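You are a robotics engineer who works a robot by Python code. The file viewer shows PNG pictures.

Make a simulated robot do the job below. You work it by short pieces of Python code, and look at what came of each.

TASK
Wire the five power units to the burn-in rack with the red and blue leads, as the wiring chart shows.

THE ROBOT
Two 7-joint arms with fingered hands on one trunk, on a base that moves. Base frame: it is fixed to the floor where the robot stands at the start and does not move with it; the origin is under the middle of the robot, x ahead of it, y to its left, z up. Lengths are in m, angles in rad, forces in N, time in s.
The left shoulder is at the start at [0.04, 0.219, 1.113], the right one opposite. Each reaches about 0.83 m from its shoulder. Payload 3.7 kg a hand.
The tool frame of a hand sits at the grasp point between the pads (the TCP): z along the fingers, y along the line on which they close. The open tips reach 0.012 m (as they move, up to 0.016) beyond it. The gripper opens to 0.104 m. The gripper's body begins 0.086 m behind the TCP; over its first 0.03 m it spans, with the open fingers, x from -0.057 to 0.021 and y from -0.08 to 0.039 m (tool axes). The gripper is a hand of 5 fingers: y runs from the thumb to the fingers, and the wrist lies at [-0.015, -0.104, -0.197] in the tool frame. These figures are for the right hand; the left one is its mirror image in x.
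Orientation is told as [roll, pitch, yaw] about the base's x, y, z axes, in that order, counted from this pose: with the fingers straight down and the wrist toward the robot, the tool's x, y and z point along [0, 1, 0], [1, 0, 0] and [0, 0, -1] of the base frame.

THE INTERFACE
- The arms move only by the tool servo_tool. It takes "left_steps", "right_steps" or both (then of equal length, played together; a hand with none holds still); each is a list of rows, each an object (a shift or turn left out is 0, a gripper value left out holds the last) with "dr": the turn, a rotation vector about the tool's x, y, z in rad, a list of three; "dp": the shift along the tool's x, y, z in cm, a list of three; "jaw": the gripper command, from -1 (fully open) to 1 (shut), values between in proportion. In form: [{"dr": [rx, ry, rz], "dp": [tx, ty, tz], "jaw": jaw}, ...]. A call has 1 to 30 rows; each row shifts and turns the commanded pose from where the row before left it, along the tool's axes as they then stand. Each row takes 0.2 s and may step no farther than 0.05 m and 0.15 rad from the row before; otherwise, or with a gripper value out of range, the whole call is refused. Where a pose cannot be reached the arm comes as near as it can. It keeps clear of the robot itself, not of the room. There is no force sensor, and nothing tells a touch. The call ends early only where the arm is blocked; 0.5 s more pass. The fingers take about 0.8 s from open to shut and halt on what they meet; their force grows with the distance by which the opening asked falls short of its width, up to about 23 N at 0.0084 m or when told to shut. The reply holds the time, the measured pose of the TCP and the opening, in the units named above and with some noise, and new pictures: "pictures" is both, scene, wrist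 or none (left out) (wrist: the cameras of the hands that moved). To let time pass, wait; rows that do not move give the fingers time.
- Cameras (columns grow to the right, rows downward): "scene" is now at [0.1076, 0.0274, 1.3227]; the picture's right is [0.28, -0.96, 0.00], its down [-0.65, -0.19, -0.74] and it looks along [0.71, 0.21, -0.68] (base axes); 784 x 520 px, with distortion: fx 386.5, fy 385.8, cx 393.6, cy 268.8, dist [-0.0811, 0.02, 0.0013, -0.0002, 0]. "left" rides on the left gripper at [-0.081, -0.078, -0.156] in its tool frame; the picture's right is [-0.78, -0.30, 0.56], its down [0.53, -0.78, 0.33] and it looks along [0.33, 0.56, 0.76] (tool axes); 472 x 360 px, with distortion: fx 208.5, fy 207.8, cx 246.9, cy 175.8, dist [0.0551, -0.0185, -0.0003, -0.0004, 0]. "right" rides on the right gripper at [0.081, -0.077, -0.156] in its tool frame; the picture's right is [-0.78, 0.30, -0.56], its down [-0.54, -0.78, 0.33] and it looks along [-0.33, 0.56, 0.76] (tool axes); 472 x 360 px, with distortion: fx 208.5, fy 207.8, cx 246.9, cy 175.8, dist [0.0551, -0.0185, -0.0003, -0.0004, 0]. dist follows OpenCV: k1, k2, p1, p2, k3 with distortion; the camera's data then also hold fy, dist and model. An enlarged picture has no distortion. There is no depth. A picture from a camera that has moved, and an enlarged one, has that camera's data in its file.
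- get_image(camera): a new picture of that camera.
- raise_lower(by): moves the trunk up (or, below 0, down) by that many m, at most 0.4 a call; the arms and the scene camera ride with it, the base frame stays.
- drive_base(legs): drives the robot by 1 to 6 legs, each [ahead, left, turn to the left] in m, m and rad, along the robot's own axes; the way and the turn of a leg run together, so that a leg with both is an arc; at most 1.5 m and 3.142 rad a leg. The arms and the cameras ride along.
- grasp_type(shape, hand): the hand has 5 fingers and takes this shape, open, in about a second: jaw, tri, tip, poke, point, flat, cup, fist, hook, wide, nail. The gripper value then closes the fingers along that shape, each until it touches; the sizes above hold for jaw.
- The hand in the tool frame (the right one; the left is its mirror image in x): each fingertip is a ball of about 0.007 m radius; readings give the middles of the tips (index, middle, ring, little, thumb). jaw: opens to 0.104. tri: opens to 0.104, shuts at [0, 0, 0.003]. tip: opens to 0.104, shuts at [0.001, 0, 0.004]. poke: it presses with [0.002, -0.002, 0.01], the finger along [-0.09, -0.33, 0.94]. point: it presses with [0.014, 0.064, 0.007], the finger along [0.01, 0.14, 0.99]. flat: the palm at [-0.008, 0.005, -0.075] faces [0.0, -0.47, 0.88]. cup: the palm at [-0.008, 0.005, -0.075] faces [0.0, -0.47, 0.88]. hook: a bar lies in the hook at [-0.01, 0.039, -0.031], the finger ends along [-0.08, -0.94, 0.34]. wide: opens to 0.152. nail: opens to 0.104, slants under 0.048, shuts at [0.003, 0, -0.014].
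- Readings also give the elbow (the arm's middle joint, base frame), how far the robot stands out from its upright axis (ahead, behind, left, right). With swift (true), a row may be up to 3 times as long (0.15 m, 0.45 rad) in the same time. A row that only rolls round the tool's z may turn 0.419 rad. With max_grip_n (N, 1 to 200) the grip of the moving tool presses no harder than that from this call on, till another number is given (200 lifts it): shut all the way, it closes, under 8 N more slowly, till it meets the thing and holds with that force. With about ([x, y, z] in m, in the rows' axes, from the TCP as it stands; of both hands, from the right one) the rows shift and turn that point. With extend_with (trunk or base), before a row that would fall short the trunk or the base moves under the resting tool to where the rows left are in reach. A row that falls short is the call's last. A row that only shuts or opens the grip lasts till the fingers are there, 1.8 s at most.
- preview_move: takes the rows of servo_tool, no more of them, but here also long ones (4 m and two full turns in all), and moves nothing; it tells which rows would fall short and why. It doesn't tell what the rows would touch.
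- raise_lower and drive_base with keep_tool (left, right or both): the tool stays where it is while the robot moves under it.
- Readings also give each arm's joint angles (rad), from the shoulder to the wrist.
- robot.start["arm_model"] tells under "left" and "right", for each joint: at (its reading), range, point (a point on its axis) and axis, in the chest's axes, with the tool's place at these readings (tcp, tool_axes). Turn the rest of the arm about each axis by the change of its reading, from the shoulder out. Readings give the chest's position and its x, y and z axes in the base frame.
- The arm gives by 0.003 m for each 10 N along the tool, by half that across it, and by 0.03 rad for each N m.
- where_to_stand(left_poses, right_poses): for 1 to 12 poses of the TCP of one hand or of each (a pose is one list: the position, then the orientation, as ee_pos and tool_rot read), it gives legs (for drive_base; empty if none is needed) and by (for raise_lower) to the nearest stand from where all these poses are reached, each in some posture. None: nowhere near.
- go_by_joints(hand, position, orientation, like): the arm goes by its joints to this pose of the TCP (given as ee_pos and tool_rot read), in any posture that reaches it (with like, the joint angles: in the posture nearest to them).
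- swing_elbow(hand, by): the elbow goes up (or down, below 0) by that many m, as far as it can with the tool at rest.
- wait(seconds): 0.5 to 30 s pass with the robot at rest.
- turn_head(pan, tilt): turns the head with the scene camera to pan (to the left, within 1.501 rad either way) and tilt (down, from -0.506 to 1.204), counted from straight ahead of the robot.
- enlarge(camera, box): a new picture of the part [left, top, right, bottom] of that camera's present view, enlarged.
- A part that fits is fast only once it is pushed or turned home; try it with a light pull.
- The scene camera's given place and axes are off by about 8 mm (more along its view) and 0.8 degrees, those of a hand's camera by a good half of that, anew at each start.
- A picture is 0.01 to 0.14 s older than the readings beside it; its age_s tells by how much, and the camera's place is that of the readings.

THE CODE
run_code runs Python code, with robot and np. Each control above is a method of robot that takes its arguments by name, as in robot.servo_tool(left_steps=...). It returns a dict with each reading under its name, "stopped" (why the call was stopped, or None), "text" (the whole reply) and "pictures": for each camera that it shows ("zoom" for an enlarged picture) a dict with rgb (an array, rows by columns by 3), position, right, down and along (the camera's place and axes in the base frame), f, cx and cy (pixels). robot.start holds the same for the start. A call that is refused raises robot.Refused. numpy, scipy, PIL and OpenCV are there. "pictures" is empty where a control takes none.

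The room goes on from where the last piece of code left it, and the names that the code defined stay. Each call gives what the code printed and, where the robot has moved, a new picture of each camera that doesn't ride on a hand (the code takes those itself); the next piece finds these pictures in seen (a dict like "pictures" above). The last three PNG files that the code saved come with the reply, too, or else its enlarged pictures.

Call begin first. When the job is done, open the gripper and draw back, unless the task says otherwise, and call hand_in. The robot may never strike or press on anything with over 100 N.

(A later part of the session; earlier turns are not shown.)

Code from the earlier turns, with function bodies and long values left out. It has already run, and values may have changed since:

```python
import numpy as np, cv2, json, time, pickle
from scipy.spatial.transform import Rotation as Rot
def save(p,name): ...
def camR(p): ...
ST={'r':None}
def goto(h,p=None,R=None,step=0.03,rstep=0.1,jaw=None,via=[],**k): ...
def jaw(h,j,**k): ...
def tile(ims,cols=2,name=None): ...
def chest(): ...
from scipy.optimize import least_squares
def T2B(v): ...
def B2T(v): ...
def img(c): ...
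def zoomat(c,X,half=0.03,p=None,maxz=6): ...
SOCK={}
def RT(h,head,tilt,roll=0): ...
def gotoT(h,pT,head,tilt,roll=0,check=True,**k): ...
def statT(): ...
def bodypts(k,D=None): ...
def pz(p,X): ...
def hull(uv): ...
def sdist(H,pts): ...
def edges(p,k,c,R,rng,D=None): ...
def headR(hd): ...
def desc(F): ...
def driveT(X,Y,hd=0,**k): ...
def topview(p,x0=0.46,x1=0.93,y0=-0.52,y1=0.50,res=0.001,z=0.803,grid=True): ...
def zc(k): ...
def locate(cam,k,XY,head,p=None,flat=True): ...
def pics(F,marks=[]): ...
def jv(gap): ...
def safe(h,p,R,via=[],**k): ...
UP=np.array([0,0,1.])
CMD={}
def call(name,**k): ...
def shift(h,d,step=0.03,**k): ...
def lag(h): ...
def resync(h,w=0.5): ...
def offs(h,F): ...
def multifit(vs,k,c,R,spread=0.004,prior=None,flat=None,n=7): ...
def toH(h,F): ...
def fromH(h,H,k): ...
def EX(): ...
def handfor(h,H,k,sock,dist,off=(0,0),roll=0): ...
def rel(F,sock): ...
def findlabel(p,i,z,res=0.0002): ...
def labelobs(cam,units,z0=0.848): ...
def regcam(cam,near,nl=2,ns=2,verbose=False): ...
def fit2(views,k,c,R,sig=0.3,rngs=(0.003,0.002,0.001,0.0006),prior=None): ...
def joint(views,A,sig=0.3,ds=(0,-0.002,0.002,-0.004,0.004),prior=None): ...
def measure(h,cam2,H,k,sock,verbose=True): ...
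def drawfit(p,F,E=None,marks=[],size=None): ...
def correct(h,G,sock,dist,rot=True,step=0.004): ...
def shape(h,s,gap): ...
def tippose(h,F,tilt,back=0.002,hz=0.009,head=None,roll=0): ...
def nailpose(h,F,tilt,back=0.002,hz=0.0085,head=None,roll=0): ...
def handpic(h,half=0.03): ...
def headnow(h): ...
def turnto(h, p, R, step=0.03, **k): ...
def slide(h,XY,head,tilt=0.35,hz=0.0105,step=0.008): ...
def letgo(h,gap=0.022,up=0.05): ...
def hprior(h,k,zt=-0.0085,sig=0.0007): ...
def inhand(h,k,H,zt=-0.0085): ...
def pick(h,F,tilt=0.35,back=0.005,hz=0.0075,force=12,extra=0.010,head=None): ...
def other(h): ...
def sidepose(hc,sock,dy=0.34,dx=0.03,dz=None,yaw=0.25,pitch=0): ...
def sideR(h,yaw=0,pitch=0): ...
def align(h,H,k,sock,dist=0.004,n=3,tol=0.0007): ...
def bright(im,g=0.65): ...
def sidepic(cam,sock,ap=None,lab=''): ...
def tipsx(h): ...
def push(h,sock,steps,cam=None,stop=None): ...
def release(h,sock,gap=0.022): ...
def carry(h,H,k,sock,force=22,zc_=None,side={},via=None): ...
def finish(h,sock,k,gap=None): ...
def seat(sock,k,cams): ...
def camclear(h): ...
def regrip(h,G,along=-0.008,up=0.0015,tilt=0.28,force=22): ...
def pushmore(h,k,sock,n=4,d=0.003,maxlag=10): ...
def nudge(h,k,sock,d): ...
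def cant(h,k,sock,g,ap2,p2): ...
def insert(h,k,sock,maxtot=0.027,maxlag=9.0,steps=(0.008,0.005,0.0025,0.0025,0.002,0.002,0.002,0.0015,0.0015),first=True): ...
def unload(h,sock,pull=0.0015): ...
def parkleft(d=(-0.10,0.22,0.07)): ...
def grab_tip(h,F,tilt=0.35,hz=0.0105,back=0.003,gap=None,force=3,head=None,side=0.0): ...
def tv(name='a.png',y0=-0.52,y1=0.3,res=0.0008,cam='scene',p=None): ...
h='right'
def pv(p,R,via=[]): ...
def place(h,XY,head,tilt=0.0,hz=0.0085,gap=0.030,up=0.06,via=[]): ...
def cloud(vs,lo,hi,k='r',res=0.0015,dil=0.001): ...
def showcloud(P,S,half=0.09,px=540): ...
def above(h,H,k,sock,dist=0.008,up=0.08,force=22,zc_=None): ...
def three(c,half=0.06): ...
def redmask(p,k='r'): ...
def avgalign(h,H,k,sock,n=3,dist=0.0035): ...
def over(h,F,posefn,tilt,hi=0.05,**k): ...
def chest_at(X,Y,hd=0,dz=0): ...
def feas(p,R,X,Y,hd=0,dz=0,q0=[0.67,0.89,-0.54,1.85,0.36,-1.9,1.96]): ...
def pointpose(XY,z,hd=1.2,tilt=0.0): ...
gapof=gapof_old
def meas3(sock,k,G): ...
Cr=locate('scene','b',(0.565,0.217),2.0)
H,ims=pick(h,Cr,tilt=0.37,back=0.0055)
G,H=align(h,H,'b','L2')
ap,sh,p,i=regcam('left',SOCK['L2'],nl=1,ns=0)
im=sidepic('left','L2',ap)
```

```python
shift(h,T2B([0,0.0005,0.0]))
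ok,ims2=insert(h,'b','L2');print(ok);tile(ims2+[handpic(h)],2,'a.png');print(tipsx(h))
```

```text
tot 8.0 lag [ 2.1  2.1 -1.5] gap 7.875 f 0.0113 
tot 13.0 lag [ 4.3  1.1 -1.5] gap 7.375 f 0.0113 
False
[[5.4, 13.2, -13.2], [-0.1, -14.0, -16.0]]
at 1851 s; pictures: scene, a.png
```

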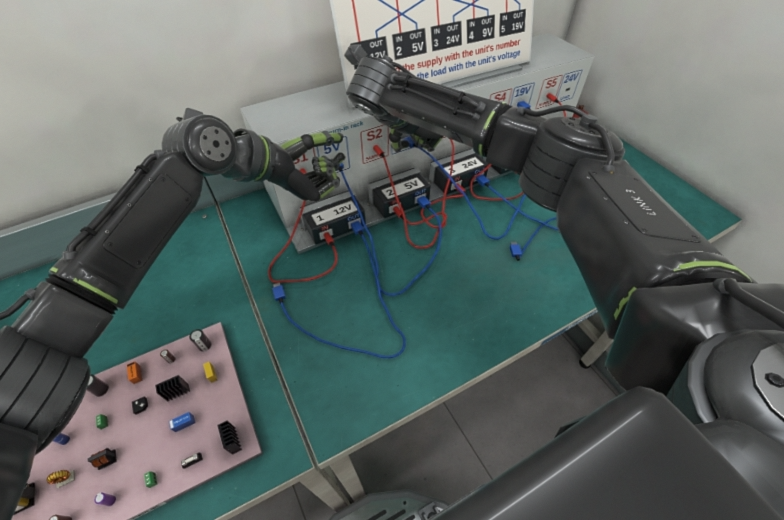

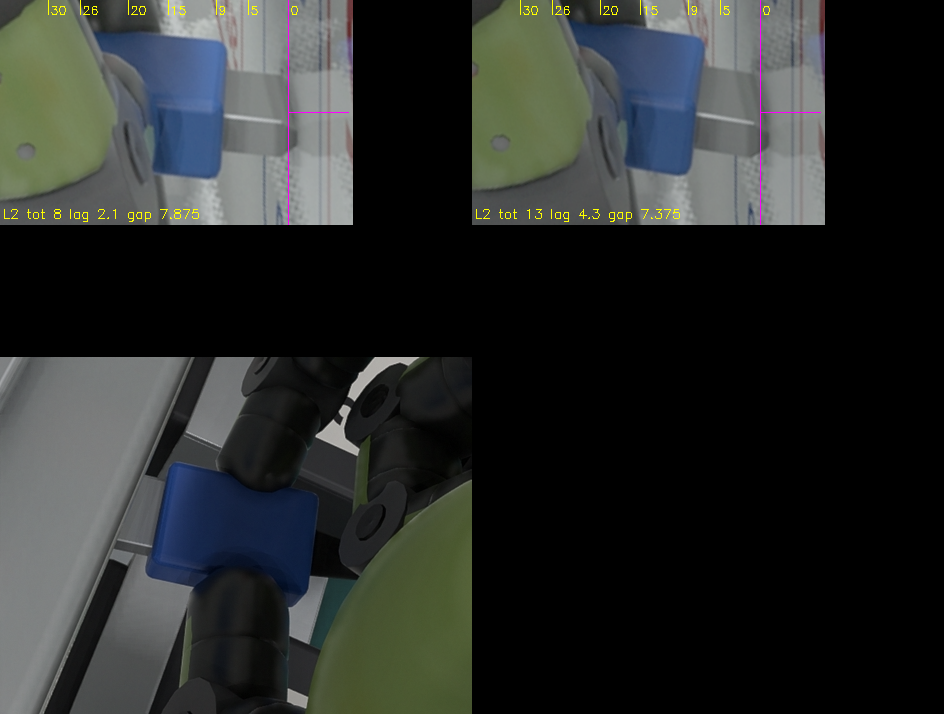

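```python
shift(h,T2B([-0.0135,0,0]),step=0.004);call('wait',seconds=0.5);resync(h,0.7)
src='''
def refplug(ref,k):
    c=SOCK[ref]-EX()*0.013;vs=[]
    for cam in['scene','left']:
        ap,sh,p,i=regcam(cam,c);vs.append(ap(zoomat(cam,c,0.026,p,maxz=10)))
    G=fit2(vs,k,c,headR(0),rngs=(0.003,0.002,0.001,0.0006));print('ref',ref,rel(G,ref));return G
def ownshift(h,GR,ap,p):
    # world shift (across the view) that makes the own camera agree with the reference plug
    v=ap(zoomat(h,GR['c'],0.024,p,maxz=9));v['_M']=camR(v);k=GR['k'];t=np.zeros(3);M=v['_M']
    for rng in(0.004,0.002,0.001,0.0006):
        E,s=edges(v,k,GR['c']+t,GR['R'],rng)
        f=lambda x:np.r_[sdist(hull(pz(v,bodypts(k)@GR['R'].T+GR['c']+t+T2B([x[0],x[1],0])*1e-3)),E)/s*1000,x*0.01]
        r=least_squares(f,np.zeros(2),loss='cauchy',f_scale=max(0.08,rng*200),diff_step=None,x_scale=1.0,jac=lambda x:np.array([(f(x+np.eye(2)[i]*2e-3)-f(x))/2e-3 for i in range(2)]).T)
        t=t+T2B([r.x[0],r.x[1],0])*1e-3
    n=int((np.abs(f(r.x)[:-2])<0.25).sum());return -t,n,drawfit(v,dict(GR,c=GR['c']+t),E,[])
def measure2(h,H,k,sock,GR):
    F=fromH(h,H,k);near=SOCK[sock]-EX()*0.015
    ap,sh,p,i1=regcam(h,near);t,n,im=ownshift(h,GR,ap,p);ty=T2B([0,B2T(t)[1],0]) if n>30 else np.zeros(3)
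    v1=ap(zoomat(h,F['c']+F['R'][:,0]*0.006,0.026,p,maxz=9));v1['position']=v1['position']+ty;sh=sh+ty
    ap2,sh2,p2,i2=regcam(other(h),near);v2=ap2(zoomat(other(h),F['c']+F['R'][:,0]*0.012,0.026,p2,maxz=9))
    A=multifit([v1],k,F['c']+sh,F['R'],spread=0.003);G=joint([v1,v2],A);G['sh']=sh;G['im']=im
    print(i1,'ref shift',(B2T(t)*1000).round(1),n,'\\n  ',rel(G,sock),'off',G['off'][1].round(2))
    return G,toH(h,dict(c=G['c']-sh,R=G['R']))
'''
open('lib30.py','w').write(src);exec(src)
GR=refplug('S2','r')
G,H=measure2(h,H,'b','L2',GR)
tile(pics(G,[SOCK['L2']])+[G['im']]+[cv2.resize(pics(GR)[0],(472,314)),pics(GR)[1]],3,'a.png')
```

```text
ref S2 tip-sock [ 9.4  0.  -0.1] yaw -0.006 pitch 0.010 roll 0.002 inl [96, 117]
right ['lab2:2', 'lab3:1'] shift [ 0.1 -0.  -0.2] res 0.06 ref shift [0.5 1.4 0. ] 119 
   tip-sock [-4.6 -1.7  0.9] yaw -0.082 pitch -0.014 roll -0.014 inl [82, 53] off [0.32 0.42]
at 1853 s; pictures: scene, a.png
```

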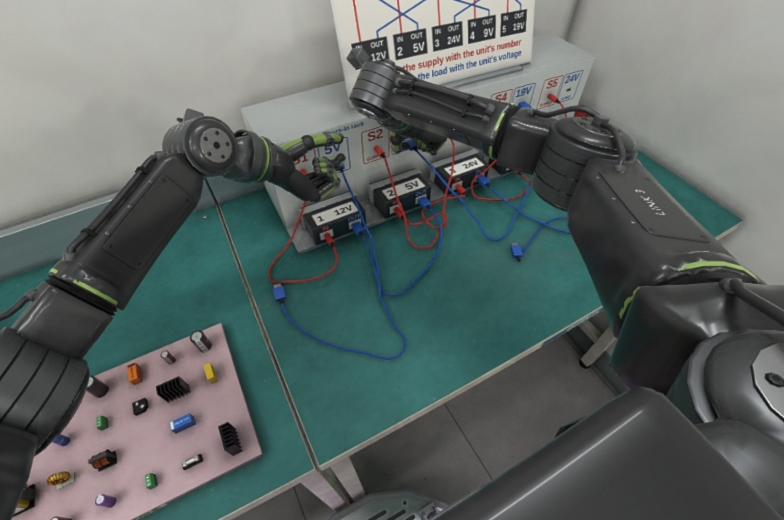

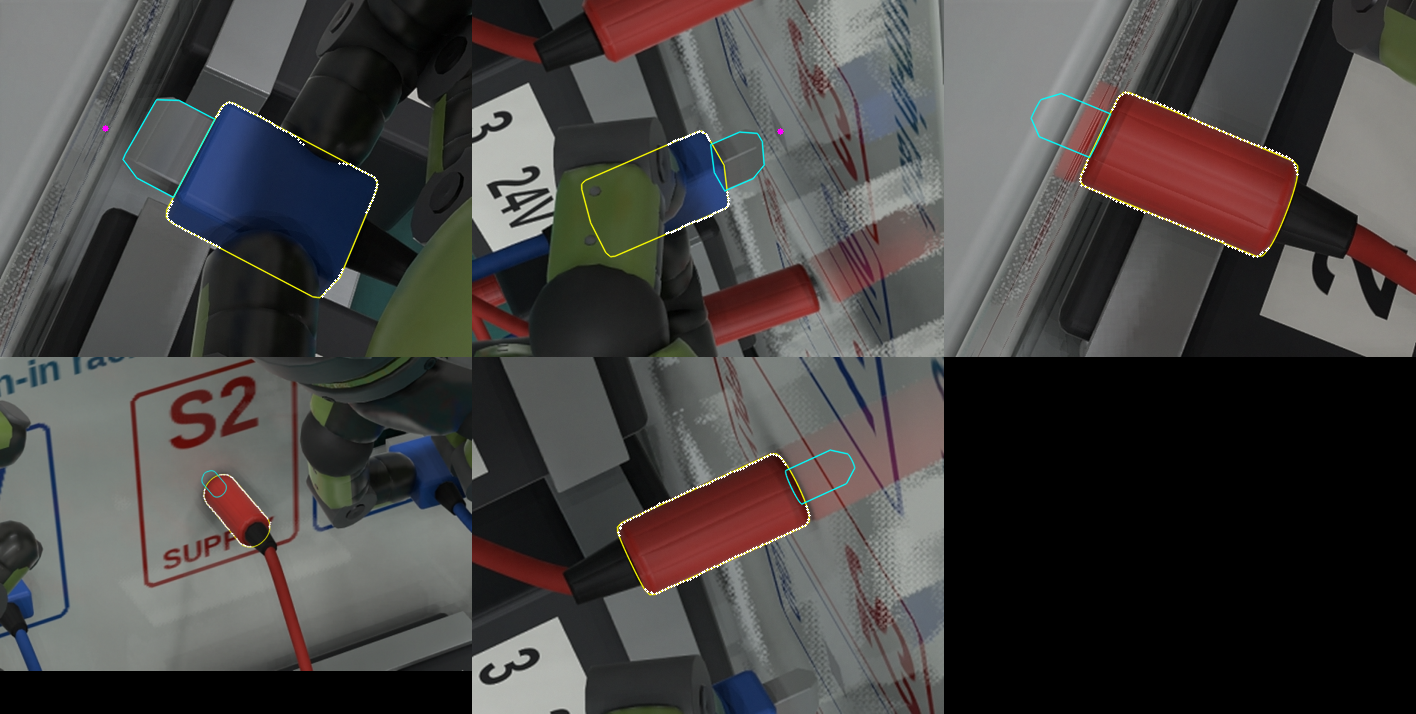

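```python
def align2(h,H,k,sock,GR,n=4,dist=0.003,tol=0.0006,G=None):
    for i in range(n):
        if G is None: G,H=measure2(h,H,k,sock,GR)
        e=B2T(G['tip']-SOCK[sock])
        if np.abs(e[1:]).max()<tol or i==n-1: break
        shift(h,T2B([-e[0]-dist,-0.85*e[1],-0.85*e[2]]));call('wait',seconds=0.5);G=None
    return G,H
G,H=align2(h,H,'b','L2',GR,G=G,n=5)
ap,sh,p,i=regcam('left',SOCK['L2'],nl=1,ns=0);im=sidepic('left','L2',ap);print(gapof(im,'b'),tipsx(h))
tile(pics(G,[SOCK['L2']])+[im],3,'a.png')
```

```text
right ['lab2:2', 'lab3:1'] shift [-0.3  0.  -0.1] res 0.05 ref shift [0.4 1.2 0. ] 112 
   tip-sock [-3.4  1.5 -1.3] yaw -0.002 pitch -0.048 roll -0.009 inl [84, 56] off [0.25 0.38]
right ['lab2:2', 'lab3:1'] shift [-0.3  0.   0. ] res 0.04 ref shift [0.4 1.7 0. ] 115 
   tip-sock [-3.1  0.6 -0.2] yaw 0.010 pitch -0.049 roll -0.005 inl [84, 56] off [0.25 0.46]
right ['lab2:2', 'lab3:1'] shift [-0.4  0.   0. ] res 0.04 ref shift [0.5 1.7 0. ] 112 
   tip-sock [-3.1  0.6 -0.2] yaw 0.009 pitch -0.050 roll -0.005 inl [84, 56] off [0.25 0.4 ]
right ['lab2:2', 'lab3:1'] shift [-0.3  0.   0. ] res 0.04 ref shift [-0.6  1.7  0. ] 108 
   tip-sock [-2.9  2.1  0.2] yaw 0.094 pitch -0.039 roll -0.005 inl [84, 59] off [0.28 0.34]
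11.5 [[4.4, 13.4, -12.4], [2.6, -14.8, -14.8]]
at 1857 s; pictures: scene, a.png
```

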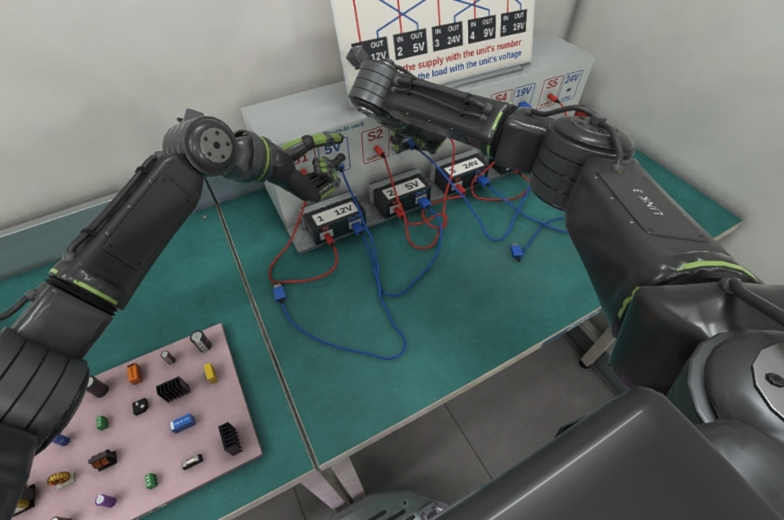

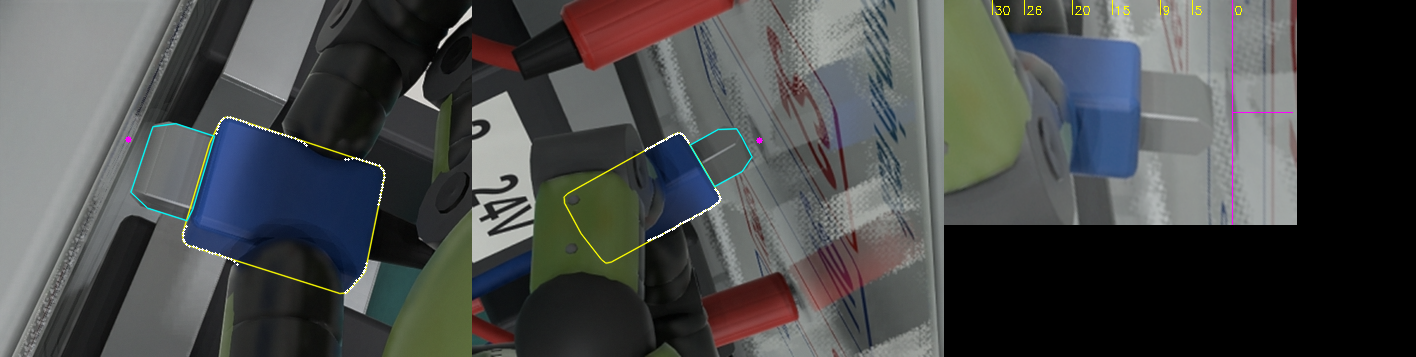

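```python
for i in range(6):
    r=call('wait',seconds=0.7);A,_=inhand(h,'b',H,None);print(r['time_s'],rel(A,'L2'),tipsx(h),r[h+'_finger_gap'])
save(pics(A)[0],'a.png')
```

```text
1857.9 tip-sock [-2.8  0.1 -1.1] yaw 0.092 pitch -0.061 roll -0.020 inl [86] [[4.4, 13.4, -12.4], [2.6, -14.8, -14.8]] 0.0111
1858.6 tip-sock [-2.8  0.1 -1. ] yaw 0.092 pitch -0.062 roll -0.012 inl [85] [[4.4, 13.4, -12.4], [2.6, -14.8, -14.8]] 0.0111
1859.3 tip-sock [-2.8  0.1 -1. ] yaw 0.093 pitch -0.059 roll -0.014 inl [86] [[4.4, 13.4, -12.4], [2.6, -14.8, -14.8]] 0.0111
1860.0 tip-sock [-2.8  0.1 -1. ] yaw 0.093 pitch -0.059 roll -0.014 inl [86] [[4.4, 13.4, -12.4], [2.6, -14.8, -14.8]] 0.0111
1860.7 tip-sock [-2.8  0.  -1.1] yaw 0.092 pitch -0.063 roll -0.016 inl [84] [[4.4, 13.4, -12.4], [2.6, -14.8, -14.8]] 0.0111
1861.4 tip-sock [-2.8  0.1 -1. ] yaw 0.092 pitch -0.059 roll -0.013 inl [86] [[4.4, 13.4, -12.4], [2.6, -14.8, -14.8]] 0.0111
at 1861 s; pictures: scene, a.png
```

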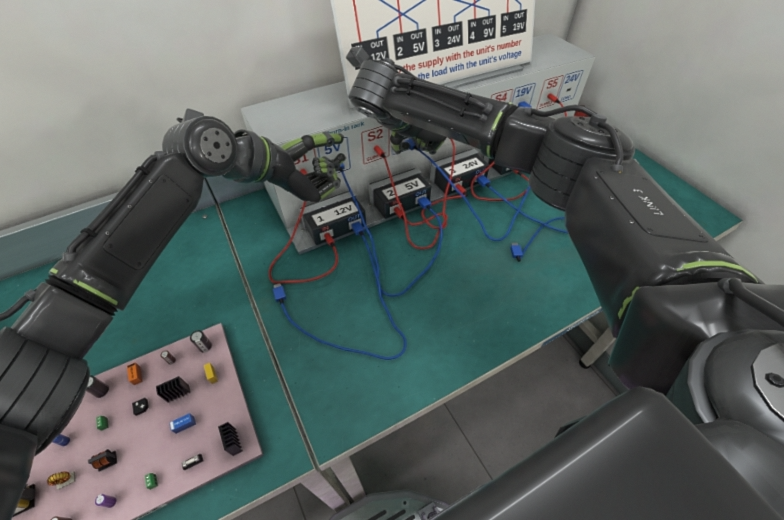

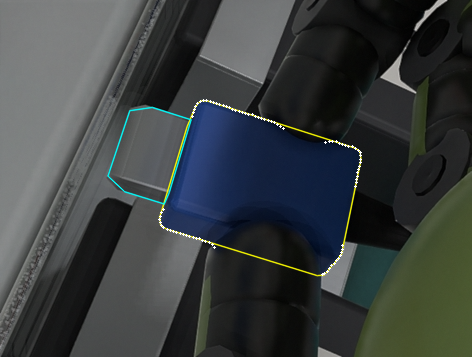

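```python
src='''
def level(h,G,sock,dist):
    a=B2T(G['R'][:,0]);b=B2T(G['R'][:,1])
    Q=Rot.from_rotvec(T2B([-b[2],a[2],0])).as_matrix();p,R=CMD[h];t=G['tip']-G['sh'];e=B2T(G['tip']-SOCK[sock])
    goto(h,t+Q@(p-t)+T2B([-e[0]-dist,-(e[1]-a[1]*0.018),-e[2]]),Q@R,step=0.004,rstep=0.05);call('wait',seconds=0.5)
def enter(h,H,k,sock,GR,n=8):
    for i in range(n):
        G,H=measure2(h,H,k,sock,GR);e=B2T(G['tip']-SOCK[sock])
        if e[0]>1.6e-3: return True,G,H
        if e[0]>-0.0016 and abs(e[1])<0.001 and abs(e[2])<0.0008: d=[-e[0]+0.0035,-e[1]*0.7,-e[2]*0.7]
        else:
            l=lag(h)[0]/1000;d=[-e[0]-0.001-(max(l-0.001,0) if e[0]>-0.0005 else 0),-e[1]*0.75,-e[2]*0.85]
        shift(h,T2B(d));call('wait',seconds=0.5)
    return False,G,H
'''
open('lib31.py','w').write(src);exec(src)
level(h,G,'L2',0.0025);resync(h,0.5)
ok,G,H=enter(h,H,'b','L2',GR);print(ok,lag(h))
ap,sh,p,i=regcam('left',SOCK['L2'],nl=1,ns=0);im=sidepic('left','L2',ap);print(gapof(im,'b'),tipsx(h))
tile(pics(G,[SOCK['L2']])+[im],3,'a.png')
```

```text
right ['lab2:2', 'lab3:1'] shift [ 0.3 -0.  -0.1] res 0.02 ref shift [0.6 0.6 0. ] 119 
   tip-sock [-3.   0.2  0.1] yaw 0.029 pitch -0.004 roll -0.002 inl [79, 58] off [0.4  0.26]
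right ['lab2:2', 'lab3:0'] shift [ 0.   0.  -0.1] res 0.03 ref shift [0.5 2.1 0. ] 116 
   tip-sock [-1.   0.1  0.3] yaw 0.029 pitch -0.006 roll 0.006 inl [80, 59] off [0.22 0.35]
right ['lab2:2', 'lab3:0'] shift [ 0.1  0.  -0.2] res 0.06 ref shift [-0.6  1.5  0. ] 102 
   tip-sock [ 2.  -0.2 -0.1] yaw 0.061 pitch -0.014 roll -0.001 inl [84, 58] off [-0.03  0.18]
True [ 2.   1.  -1.   0.2 -2.4  1. ]
6.625 [[2.7, 13.0, -12.6], [2.2, -14.4, -14.9]]
at 1865 s; pictures: scene, a.png
```

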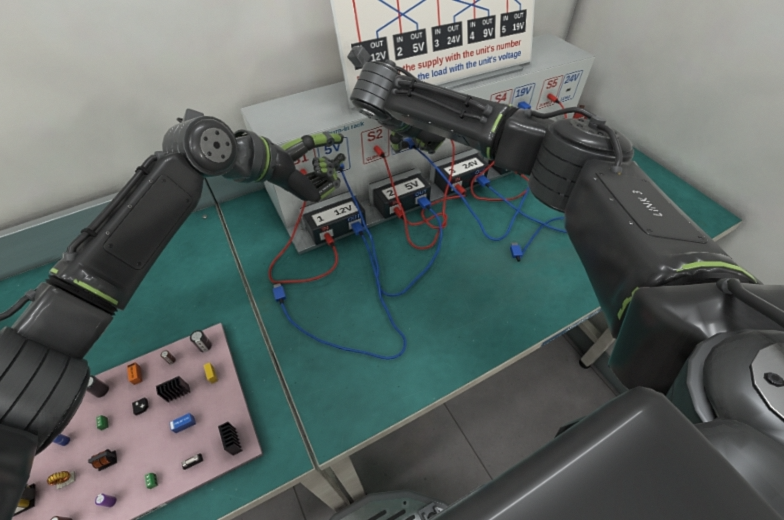

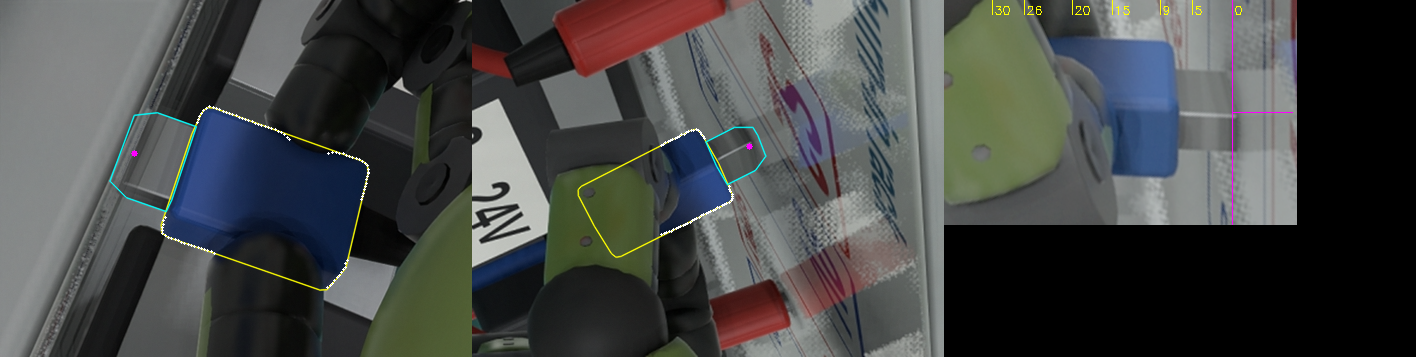

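```python
shift(h,T2B([0,0.0007,0]))
ok,ims2=insert(h,'b','L2',steps=(0.004,0.0025,0.0025,0.002,0.002,0.002,0.0015,0.0015),first=False,maxtot=0.018);print(ok);tile(ims2+[handpic(h)],2,'a.png');print(tipsx(h),camclear(h))
```

```text
tot 4.0 lag [ 1.5  1.  -0.8] gap 5.0 f 0.0115 yaw 0.109 pitch 0.007 inl [58, 78]
tot 6.5 lag [ 2.8  2.6 -0.5] gap 4.0 f 0.0115 yaw 0.111 pitch 0.028 inl [54, 73]
tot 9.0 lag [ 2.8  2.3 -0.6] gap -0.5 f 0.0115 
tot 11.0 lag [4.7 3.2 1. ] gap -0.5 f 0.0115 
True
[[2.7, 13.0, -12.6], [3.3, -14.6, -14.7]] 32.1
at 1870 s; pictures: scene, a.png
```

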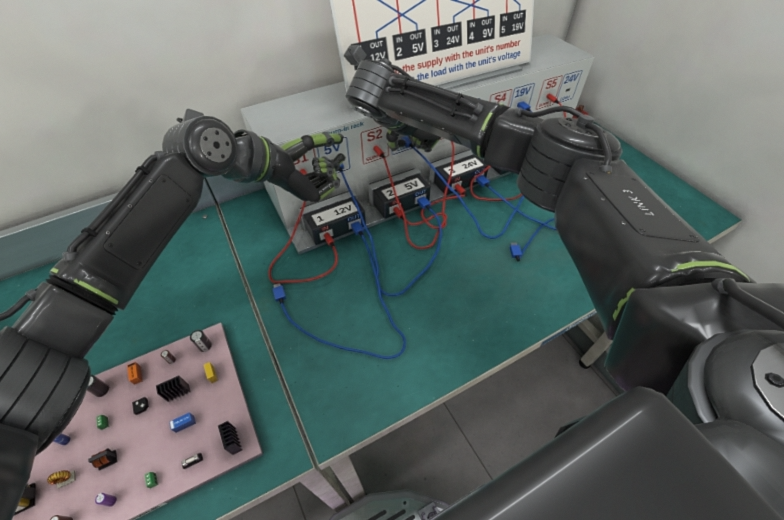

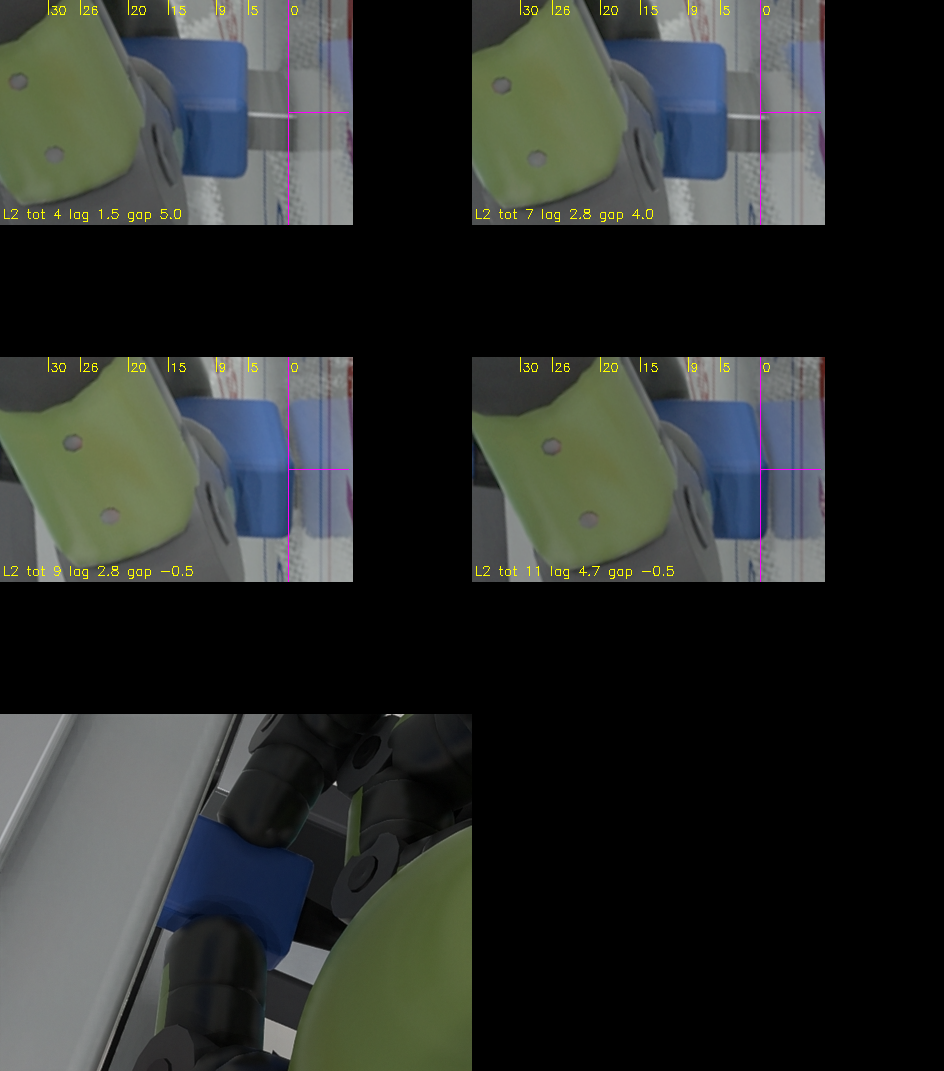

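```python
shift(h,T2B([0,-0.001,0]))
ims=finish(h,'L2','b',gap=0.024);tile(ims,2,'b.png')
parkleft((-0.18,0.26,0.05))
shift(h,T2B([-0.04,0,0.03]));gotoT(h,[0.72,-0.03,1.05],0.6,0.3);call('wait',seconds=0.5)
save(topview(img('scene'),0.46,0.88,-0.45,0.5,0.0008),'a.png')
z=zoomat('scene',T2B([0.66,-0.02,0.8]),0.05);z2=zoomat('scene',T2B([0.78,0.42,0.8]),0.05);tile([z,z2],2,'c.png')
```

```text
pull [-1.6  0.3  0.2]
open 0.0238
L2 front gap mm -0.02 tip-sock [ 9.  -0.1 -0.2] yaw -0.013 pitch -0.012 roll -0.001 inl [127, 134]
!! goto err left [-0.0021  0.0021  0.0008] [ 0.0002 -0.0008  0.0005]
at 1883 s; pictures: scene, b.png, a.png, c.png
```

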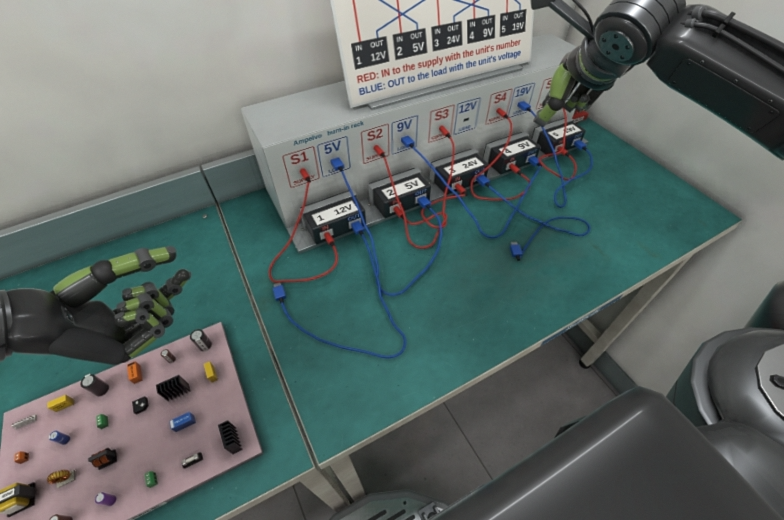

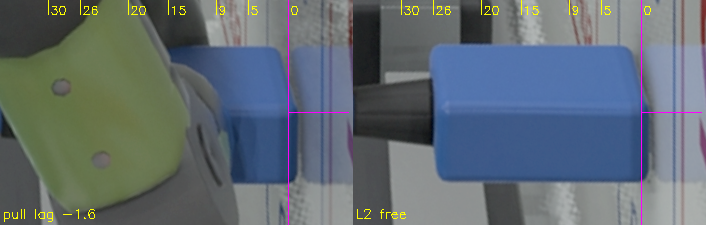

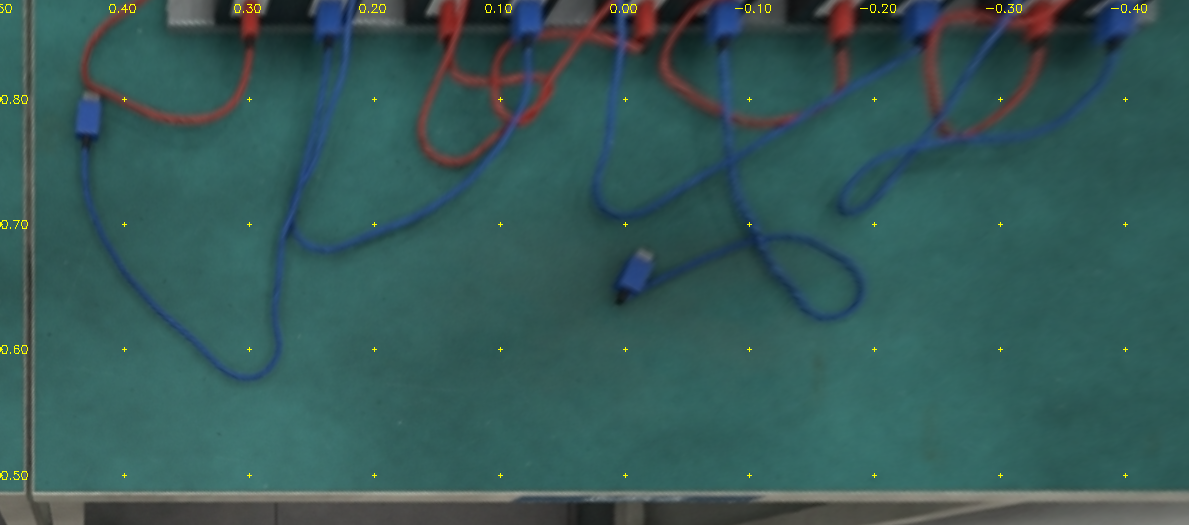

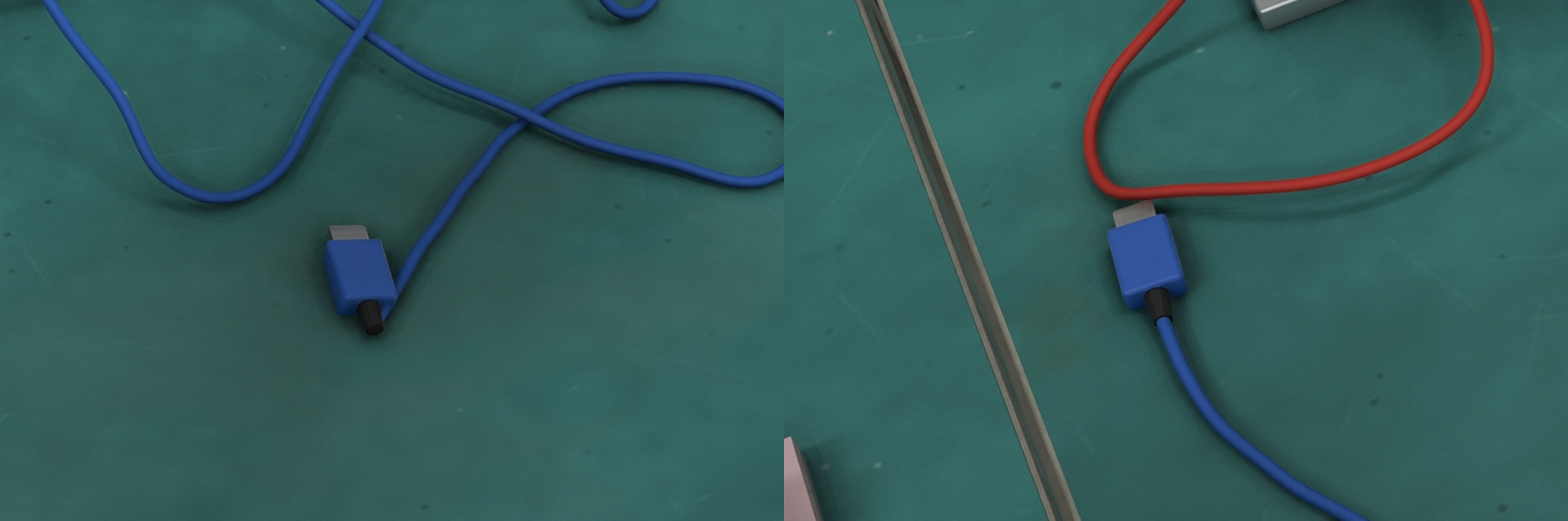

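```python
z=zoomat('scene',T2B([0.66,-0.006,0.805]),0.035,maxz=8)
Dl=multifit([z],'b',T2B([0.66,-0.006,zc('b')]),headR(-0.48),flat=zc('b'));print(desc(Dl))
G=grab_tip(h,Dl,tilt=0.25,gap=0.023,back=-0.005)
ims=[cv2.resize(pics(Dl)[0],(543,360)),handpic(h,0.04)]
slide(h,(0.648,0.015),0.2,0.25);slide(h,(0.632,0.035),0.85,0.25)
letgo(h,gap=0.04);ims.append(handpic(h,0.07));tile(ims,3,'a.png')
```

```text
c [ 0.6564 -0.0043  0.8046] head -0.470 pitch(up) -0.000 roll 0.008 inl [105] rms [0.093]
tip grab gap 0.0118 [ 0.8 -0.5 -0.7  1.8  3.6  2.8]
slid gap 0.0114 [-0.2 -1.2 -0.8  4.5 -7.2 -2.8]
!! goto err right [-0.0001 -0.0015 -0.0026] [ 0.0084  0.0044 -0.0028]
slid gap 0.012 [-0.4 -1.5 -2.6  9.   2.7 -2.8]
at 1899 s; pictures: scene, a.png
```

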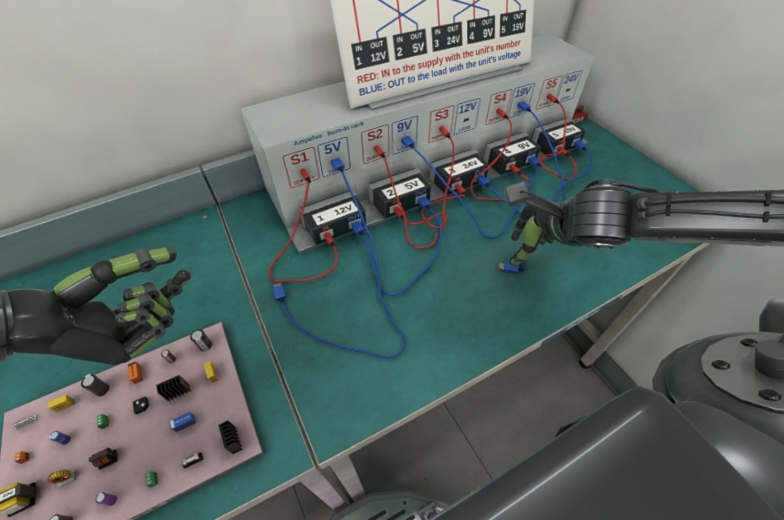

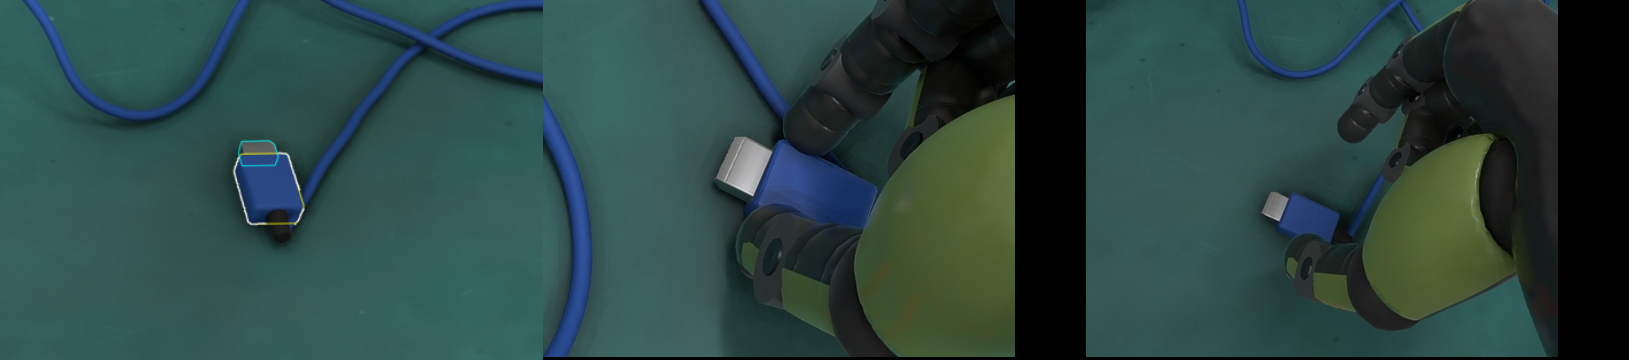

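```python
Dl=locate('right','b',(0.628,0.03),0.85);print(desc(Dl))
H,ims=pick(h,Dl,tilt=0.37,back=0.005)
if H is not None:
    jaw(h,1,max_grip_n=20);shift(h,UP*0.06,step=0.015)
    safe(h,T2B([0.66,-0.02,0.98]),RT(h,0.7,0.36),step=0.015)
    driveT(0.245,0.33)
    safe(h,T2B([0.68,-0.17,1.05]),RT(h,0.5,0.36),step=0.015);call('wait',seconds=0.5)
    ims.append(cv2.resize(zoomat('scene',T2B([0.72,-0.15,0.88]),0.17)['rgb'],(543,360)));ims.append(zoomat('left',T2B([0.72,-0.15,0.88]),0.17))
tile(ims,2,'a.png');statT()
```

```text
c [0.6275 0.0307 0.8046] head 0.851 pitch(up) 0.000 roll 0.001 inl [92] rms [0.058]
pick lag [-0.9  0.5 -0.6] gap 0.0141 0.014
c [0.6262 0.0334 0.8264] head 0.912 pitch(up) -0.017 roll 0.052 inl [92] rms [0.051] plug in tool [ 3.3 -2.  -8. ] axis [ 0.926 -0.065  0.373]; tips along/side/up [[-3.2, 14.9, 3.9], [-1.6, -13.9, 6.7]] gap 0.0122
left [0.666  0.3737 1.061 ] head 0.449 tilt -1.562 roll -1.569 gap 0.0199 q [ 0.98  0.96 -0.88  2.19  1.62 -1.    2.88] elb [0.46 0.8  1.07]
right [ 0.6797 -0.1687  1.0509] head 0.498 tilt 0.361 roll -0.003 gap 0.0111 q [ 1.08  1.65 -0.89  2.02  1.06 -1.34  1.61] elb [ 0.28 -0.21  1.19]
base [0.2463 0.3298] -0.004 out [0.464, 0.339, 0.544, 0.601] chest z 1.1691 t 1917.2
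at 1918 s; pictures: scene, a.png
```

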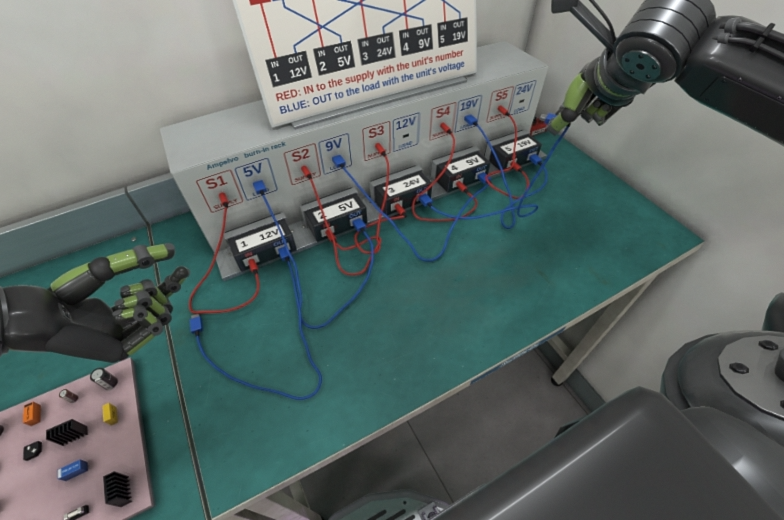

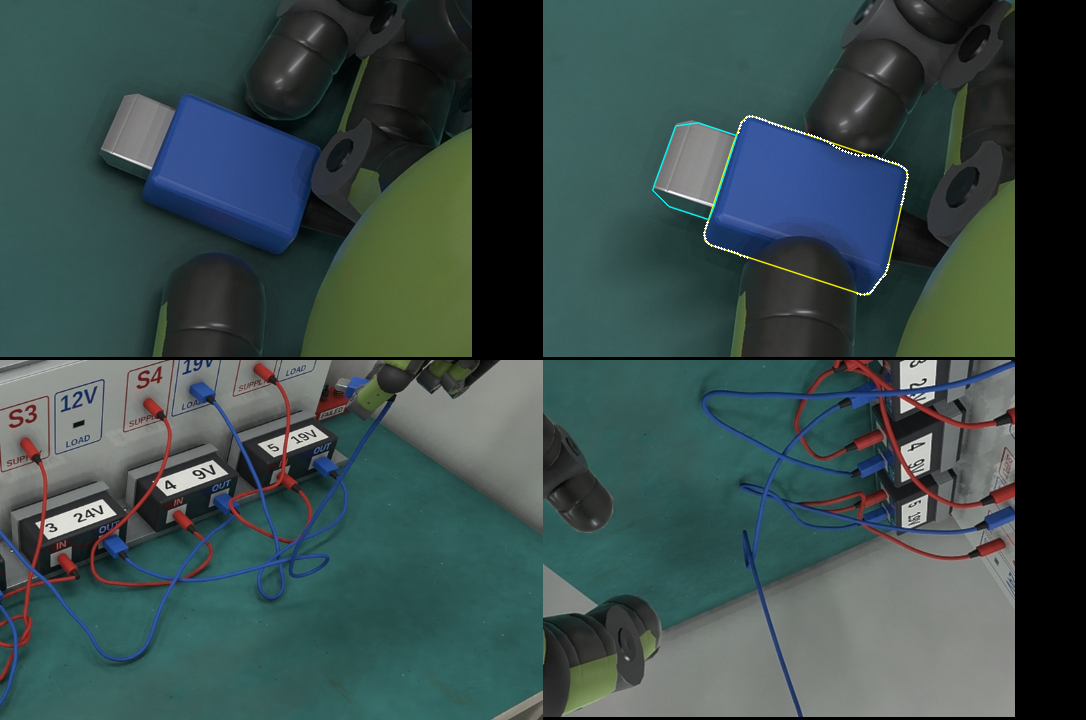

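```python
ims=[]
for P in([0.68,-0.21,1.07],[0.68,-0.25,1.09],[0.68,-0.28,1.10]):
    safe(h,T2B(P),RT(h,0.5,0.36),step=0.008);call('wait',seconds=0.5);print(lag(h),ST['r'][h+'_finger_gap'])
    ims.append(cv2.resize(zoomat('scene',T2B([0.74,-0.16,0.9]),0.16)['rgb'],(543,360)));ims.append(zoomat('left',T2B([0.72,-0.15,0.9]),0.16))
tile(ims,2,'a.png')
```

```text
[ 0.2 -2.3 -1.   2.2  2.3  2.1] 0.0111
[-1.5  0.1 -0.2  2.2  2.3  2.1] 0.0111
[-1.7 -0.2 -1.8  3.1  0.6  2.1] 0.0113
at 1925 s; pictures: scene, a.png
```

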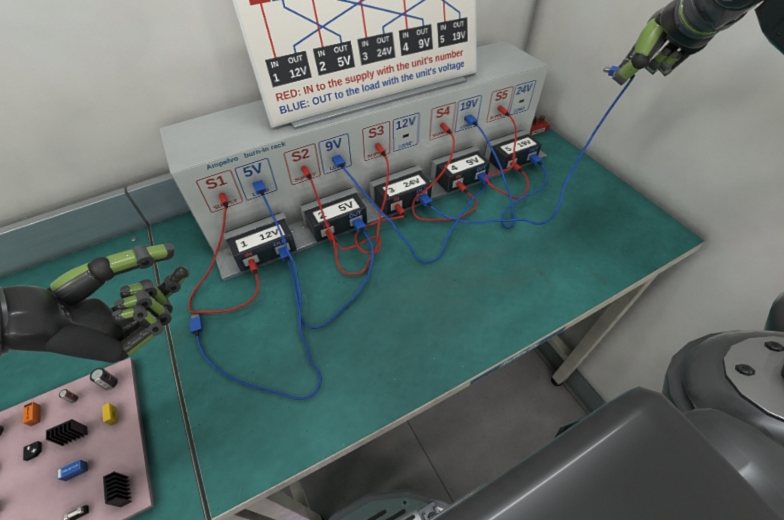

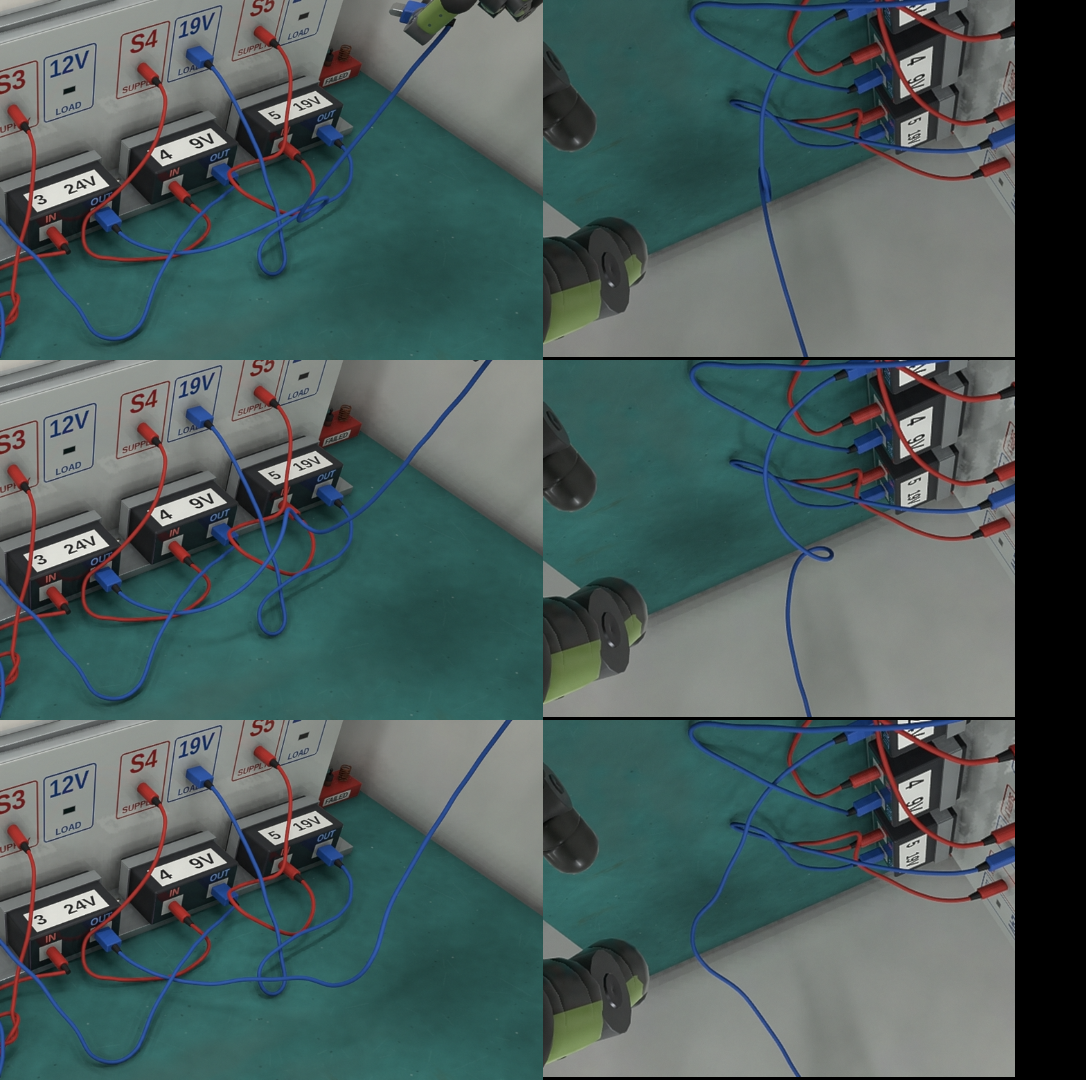

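```python
safe(h,T2B([0.73,-0.29,1.04]),RT(h,0.3,0.36),step=0.012)
A,H=inhand(h,'b',H,None);print(offs(h,A))
p,R=handfor(h,H,'b','L5',-0.014)
c0,C0=chest()
for Y in(0.04,0.08,0.12):
    q,e=feas(p,R,0.25,Y,q0=[1.4,0.65,-1.5,1.15,0.73,-1.59,2.2]);print(Y,q.round(2),round(e,4))
driveT(0.25,0.12,keep_tool='right');statT()
save(img('left'),'a.png')
```

```text
plug in tool [ 4.3 -2.1 -7.8] axis [ 0.931 -0.019  0.364]; tips along/side/up [[-3.1, 15.7, 4.0], [-3.8, -13.8, 6.5]] gap 0.0113
0.04 [ 1.4   0.59 -1.52  1.02  0.67 -1.51  2.2 ] 0.0
0.08 [ 1.4   0.64 -1.51  0.97  0.68 -1.44  2.14] 0.0
0.12 [ 1.4   0.68 -1.5   0.9   0.69 -1.36  2.06] 0.0
left [0.6694 0.1684 1.0602] head 0.296 tilt -1.528 roll -1.569 gap 0.0199 q [ 0.98  0.96 -0.88  2.19  1.62 -1.    2.88] elb [0.46 0.59 1.08]
right [ 0.733  -0.2857  1.0412] head 0.300 tilt 0.361 roll -0.004 gap 0.0111 q [ 1.13  1.22 -0.87  2.04  0.8  -1.83  1.94] elb [ 0.41 -0.39  1.13]
base [0.2494 0.124 ] 0.001 out [0.499, 0.339, 0.544, 0.588] chest z 1.17 t 1931.6
at 1932 s; pictures: scene, a.png
```

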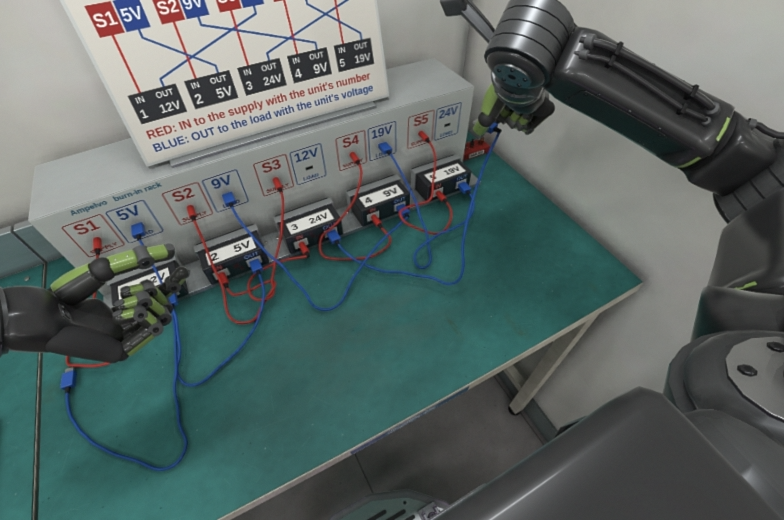

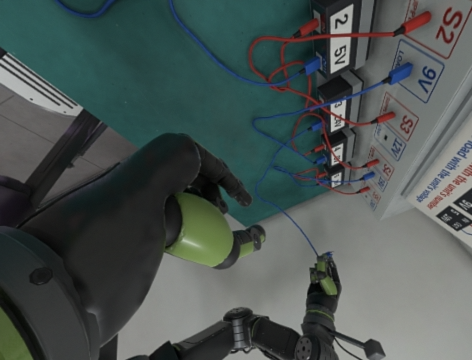

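```python
safe(h,T2B([0.79,-0.35,0.99]),RT(h,0.05,0.36),step=0.015)
H=carry(h,H,'b','L5',zc_=0.95,force=22,side=dict(dz=0.165,dx=0.04,dy=0.36))
GR=refplug('S5','r')
G,H=measure2(h,H,'b','L5',GR);statT()
tile(pics(G,[SOCK['L5']])+[G['im']]+[cv2.resize(pics(GR)[0],(472,314)),pics(GR)[1]],3,'a.png')
```

```text
tip-sock [-39.5  -0.2   0.4] yaw 0.045 pitch 0.006 roll -0.002 inl [90] plug in tool [ 2.8 -1.5 -5.6] axis [ 0.934 -0.062  0.352]; tips along/side/up [[-3.1, 15.1, 6.5], [-1.4, -14.3, 7.3]] gap 0.0111
ref S5 tip-sock [ 9.2 -0.5 -0.4] yaw -0.043 pitch 0.008 roll 0.006 inl [85, 119]
right ['lab5:2'] shift [-0.4  0.   0. ] res 0.02 ref shift [ 0.5 -0.4  0. ] 100 
   tip-sock [-12.5  -2.4   0.4] yaw -0.029 pitch 0.007 roll -0.022 inl [89, 54] off [0.42 0.61]
left [ 0.8443 -0.1674  1.0164] head 0.937 tilt -1.566 roll -1.567 gap 0.0199 q [ 1.36 -0.26 -1.27  0.7   1.62 -0.8   2.56] elb [0.59 0.24 1.11]
right [ 0.8898 -0.3601  0.9204] head -0.063 tilt 0.367 roll -0.063 gap 0.0111 q [ 1.17  0.72 -1.03  1.08  0.4  -1.56  1.98] elb [ 0.52 -0.29  1.08]
base [0.2494 0.1242] 0.001 out [0.652, 0.339, 0.282, 0.536] chest z 1.1689 t 1941.7
at 1942 s; pictures: scene, a.png
```

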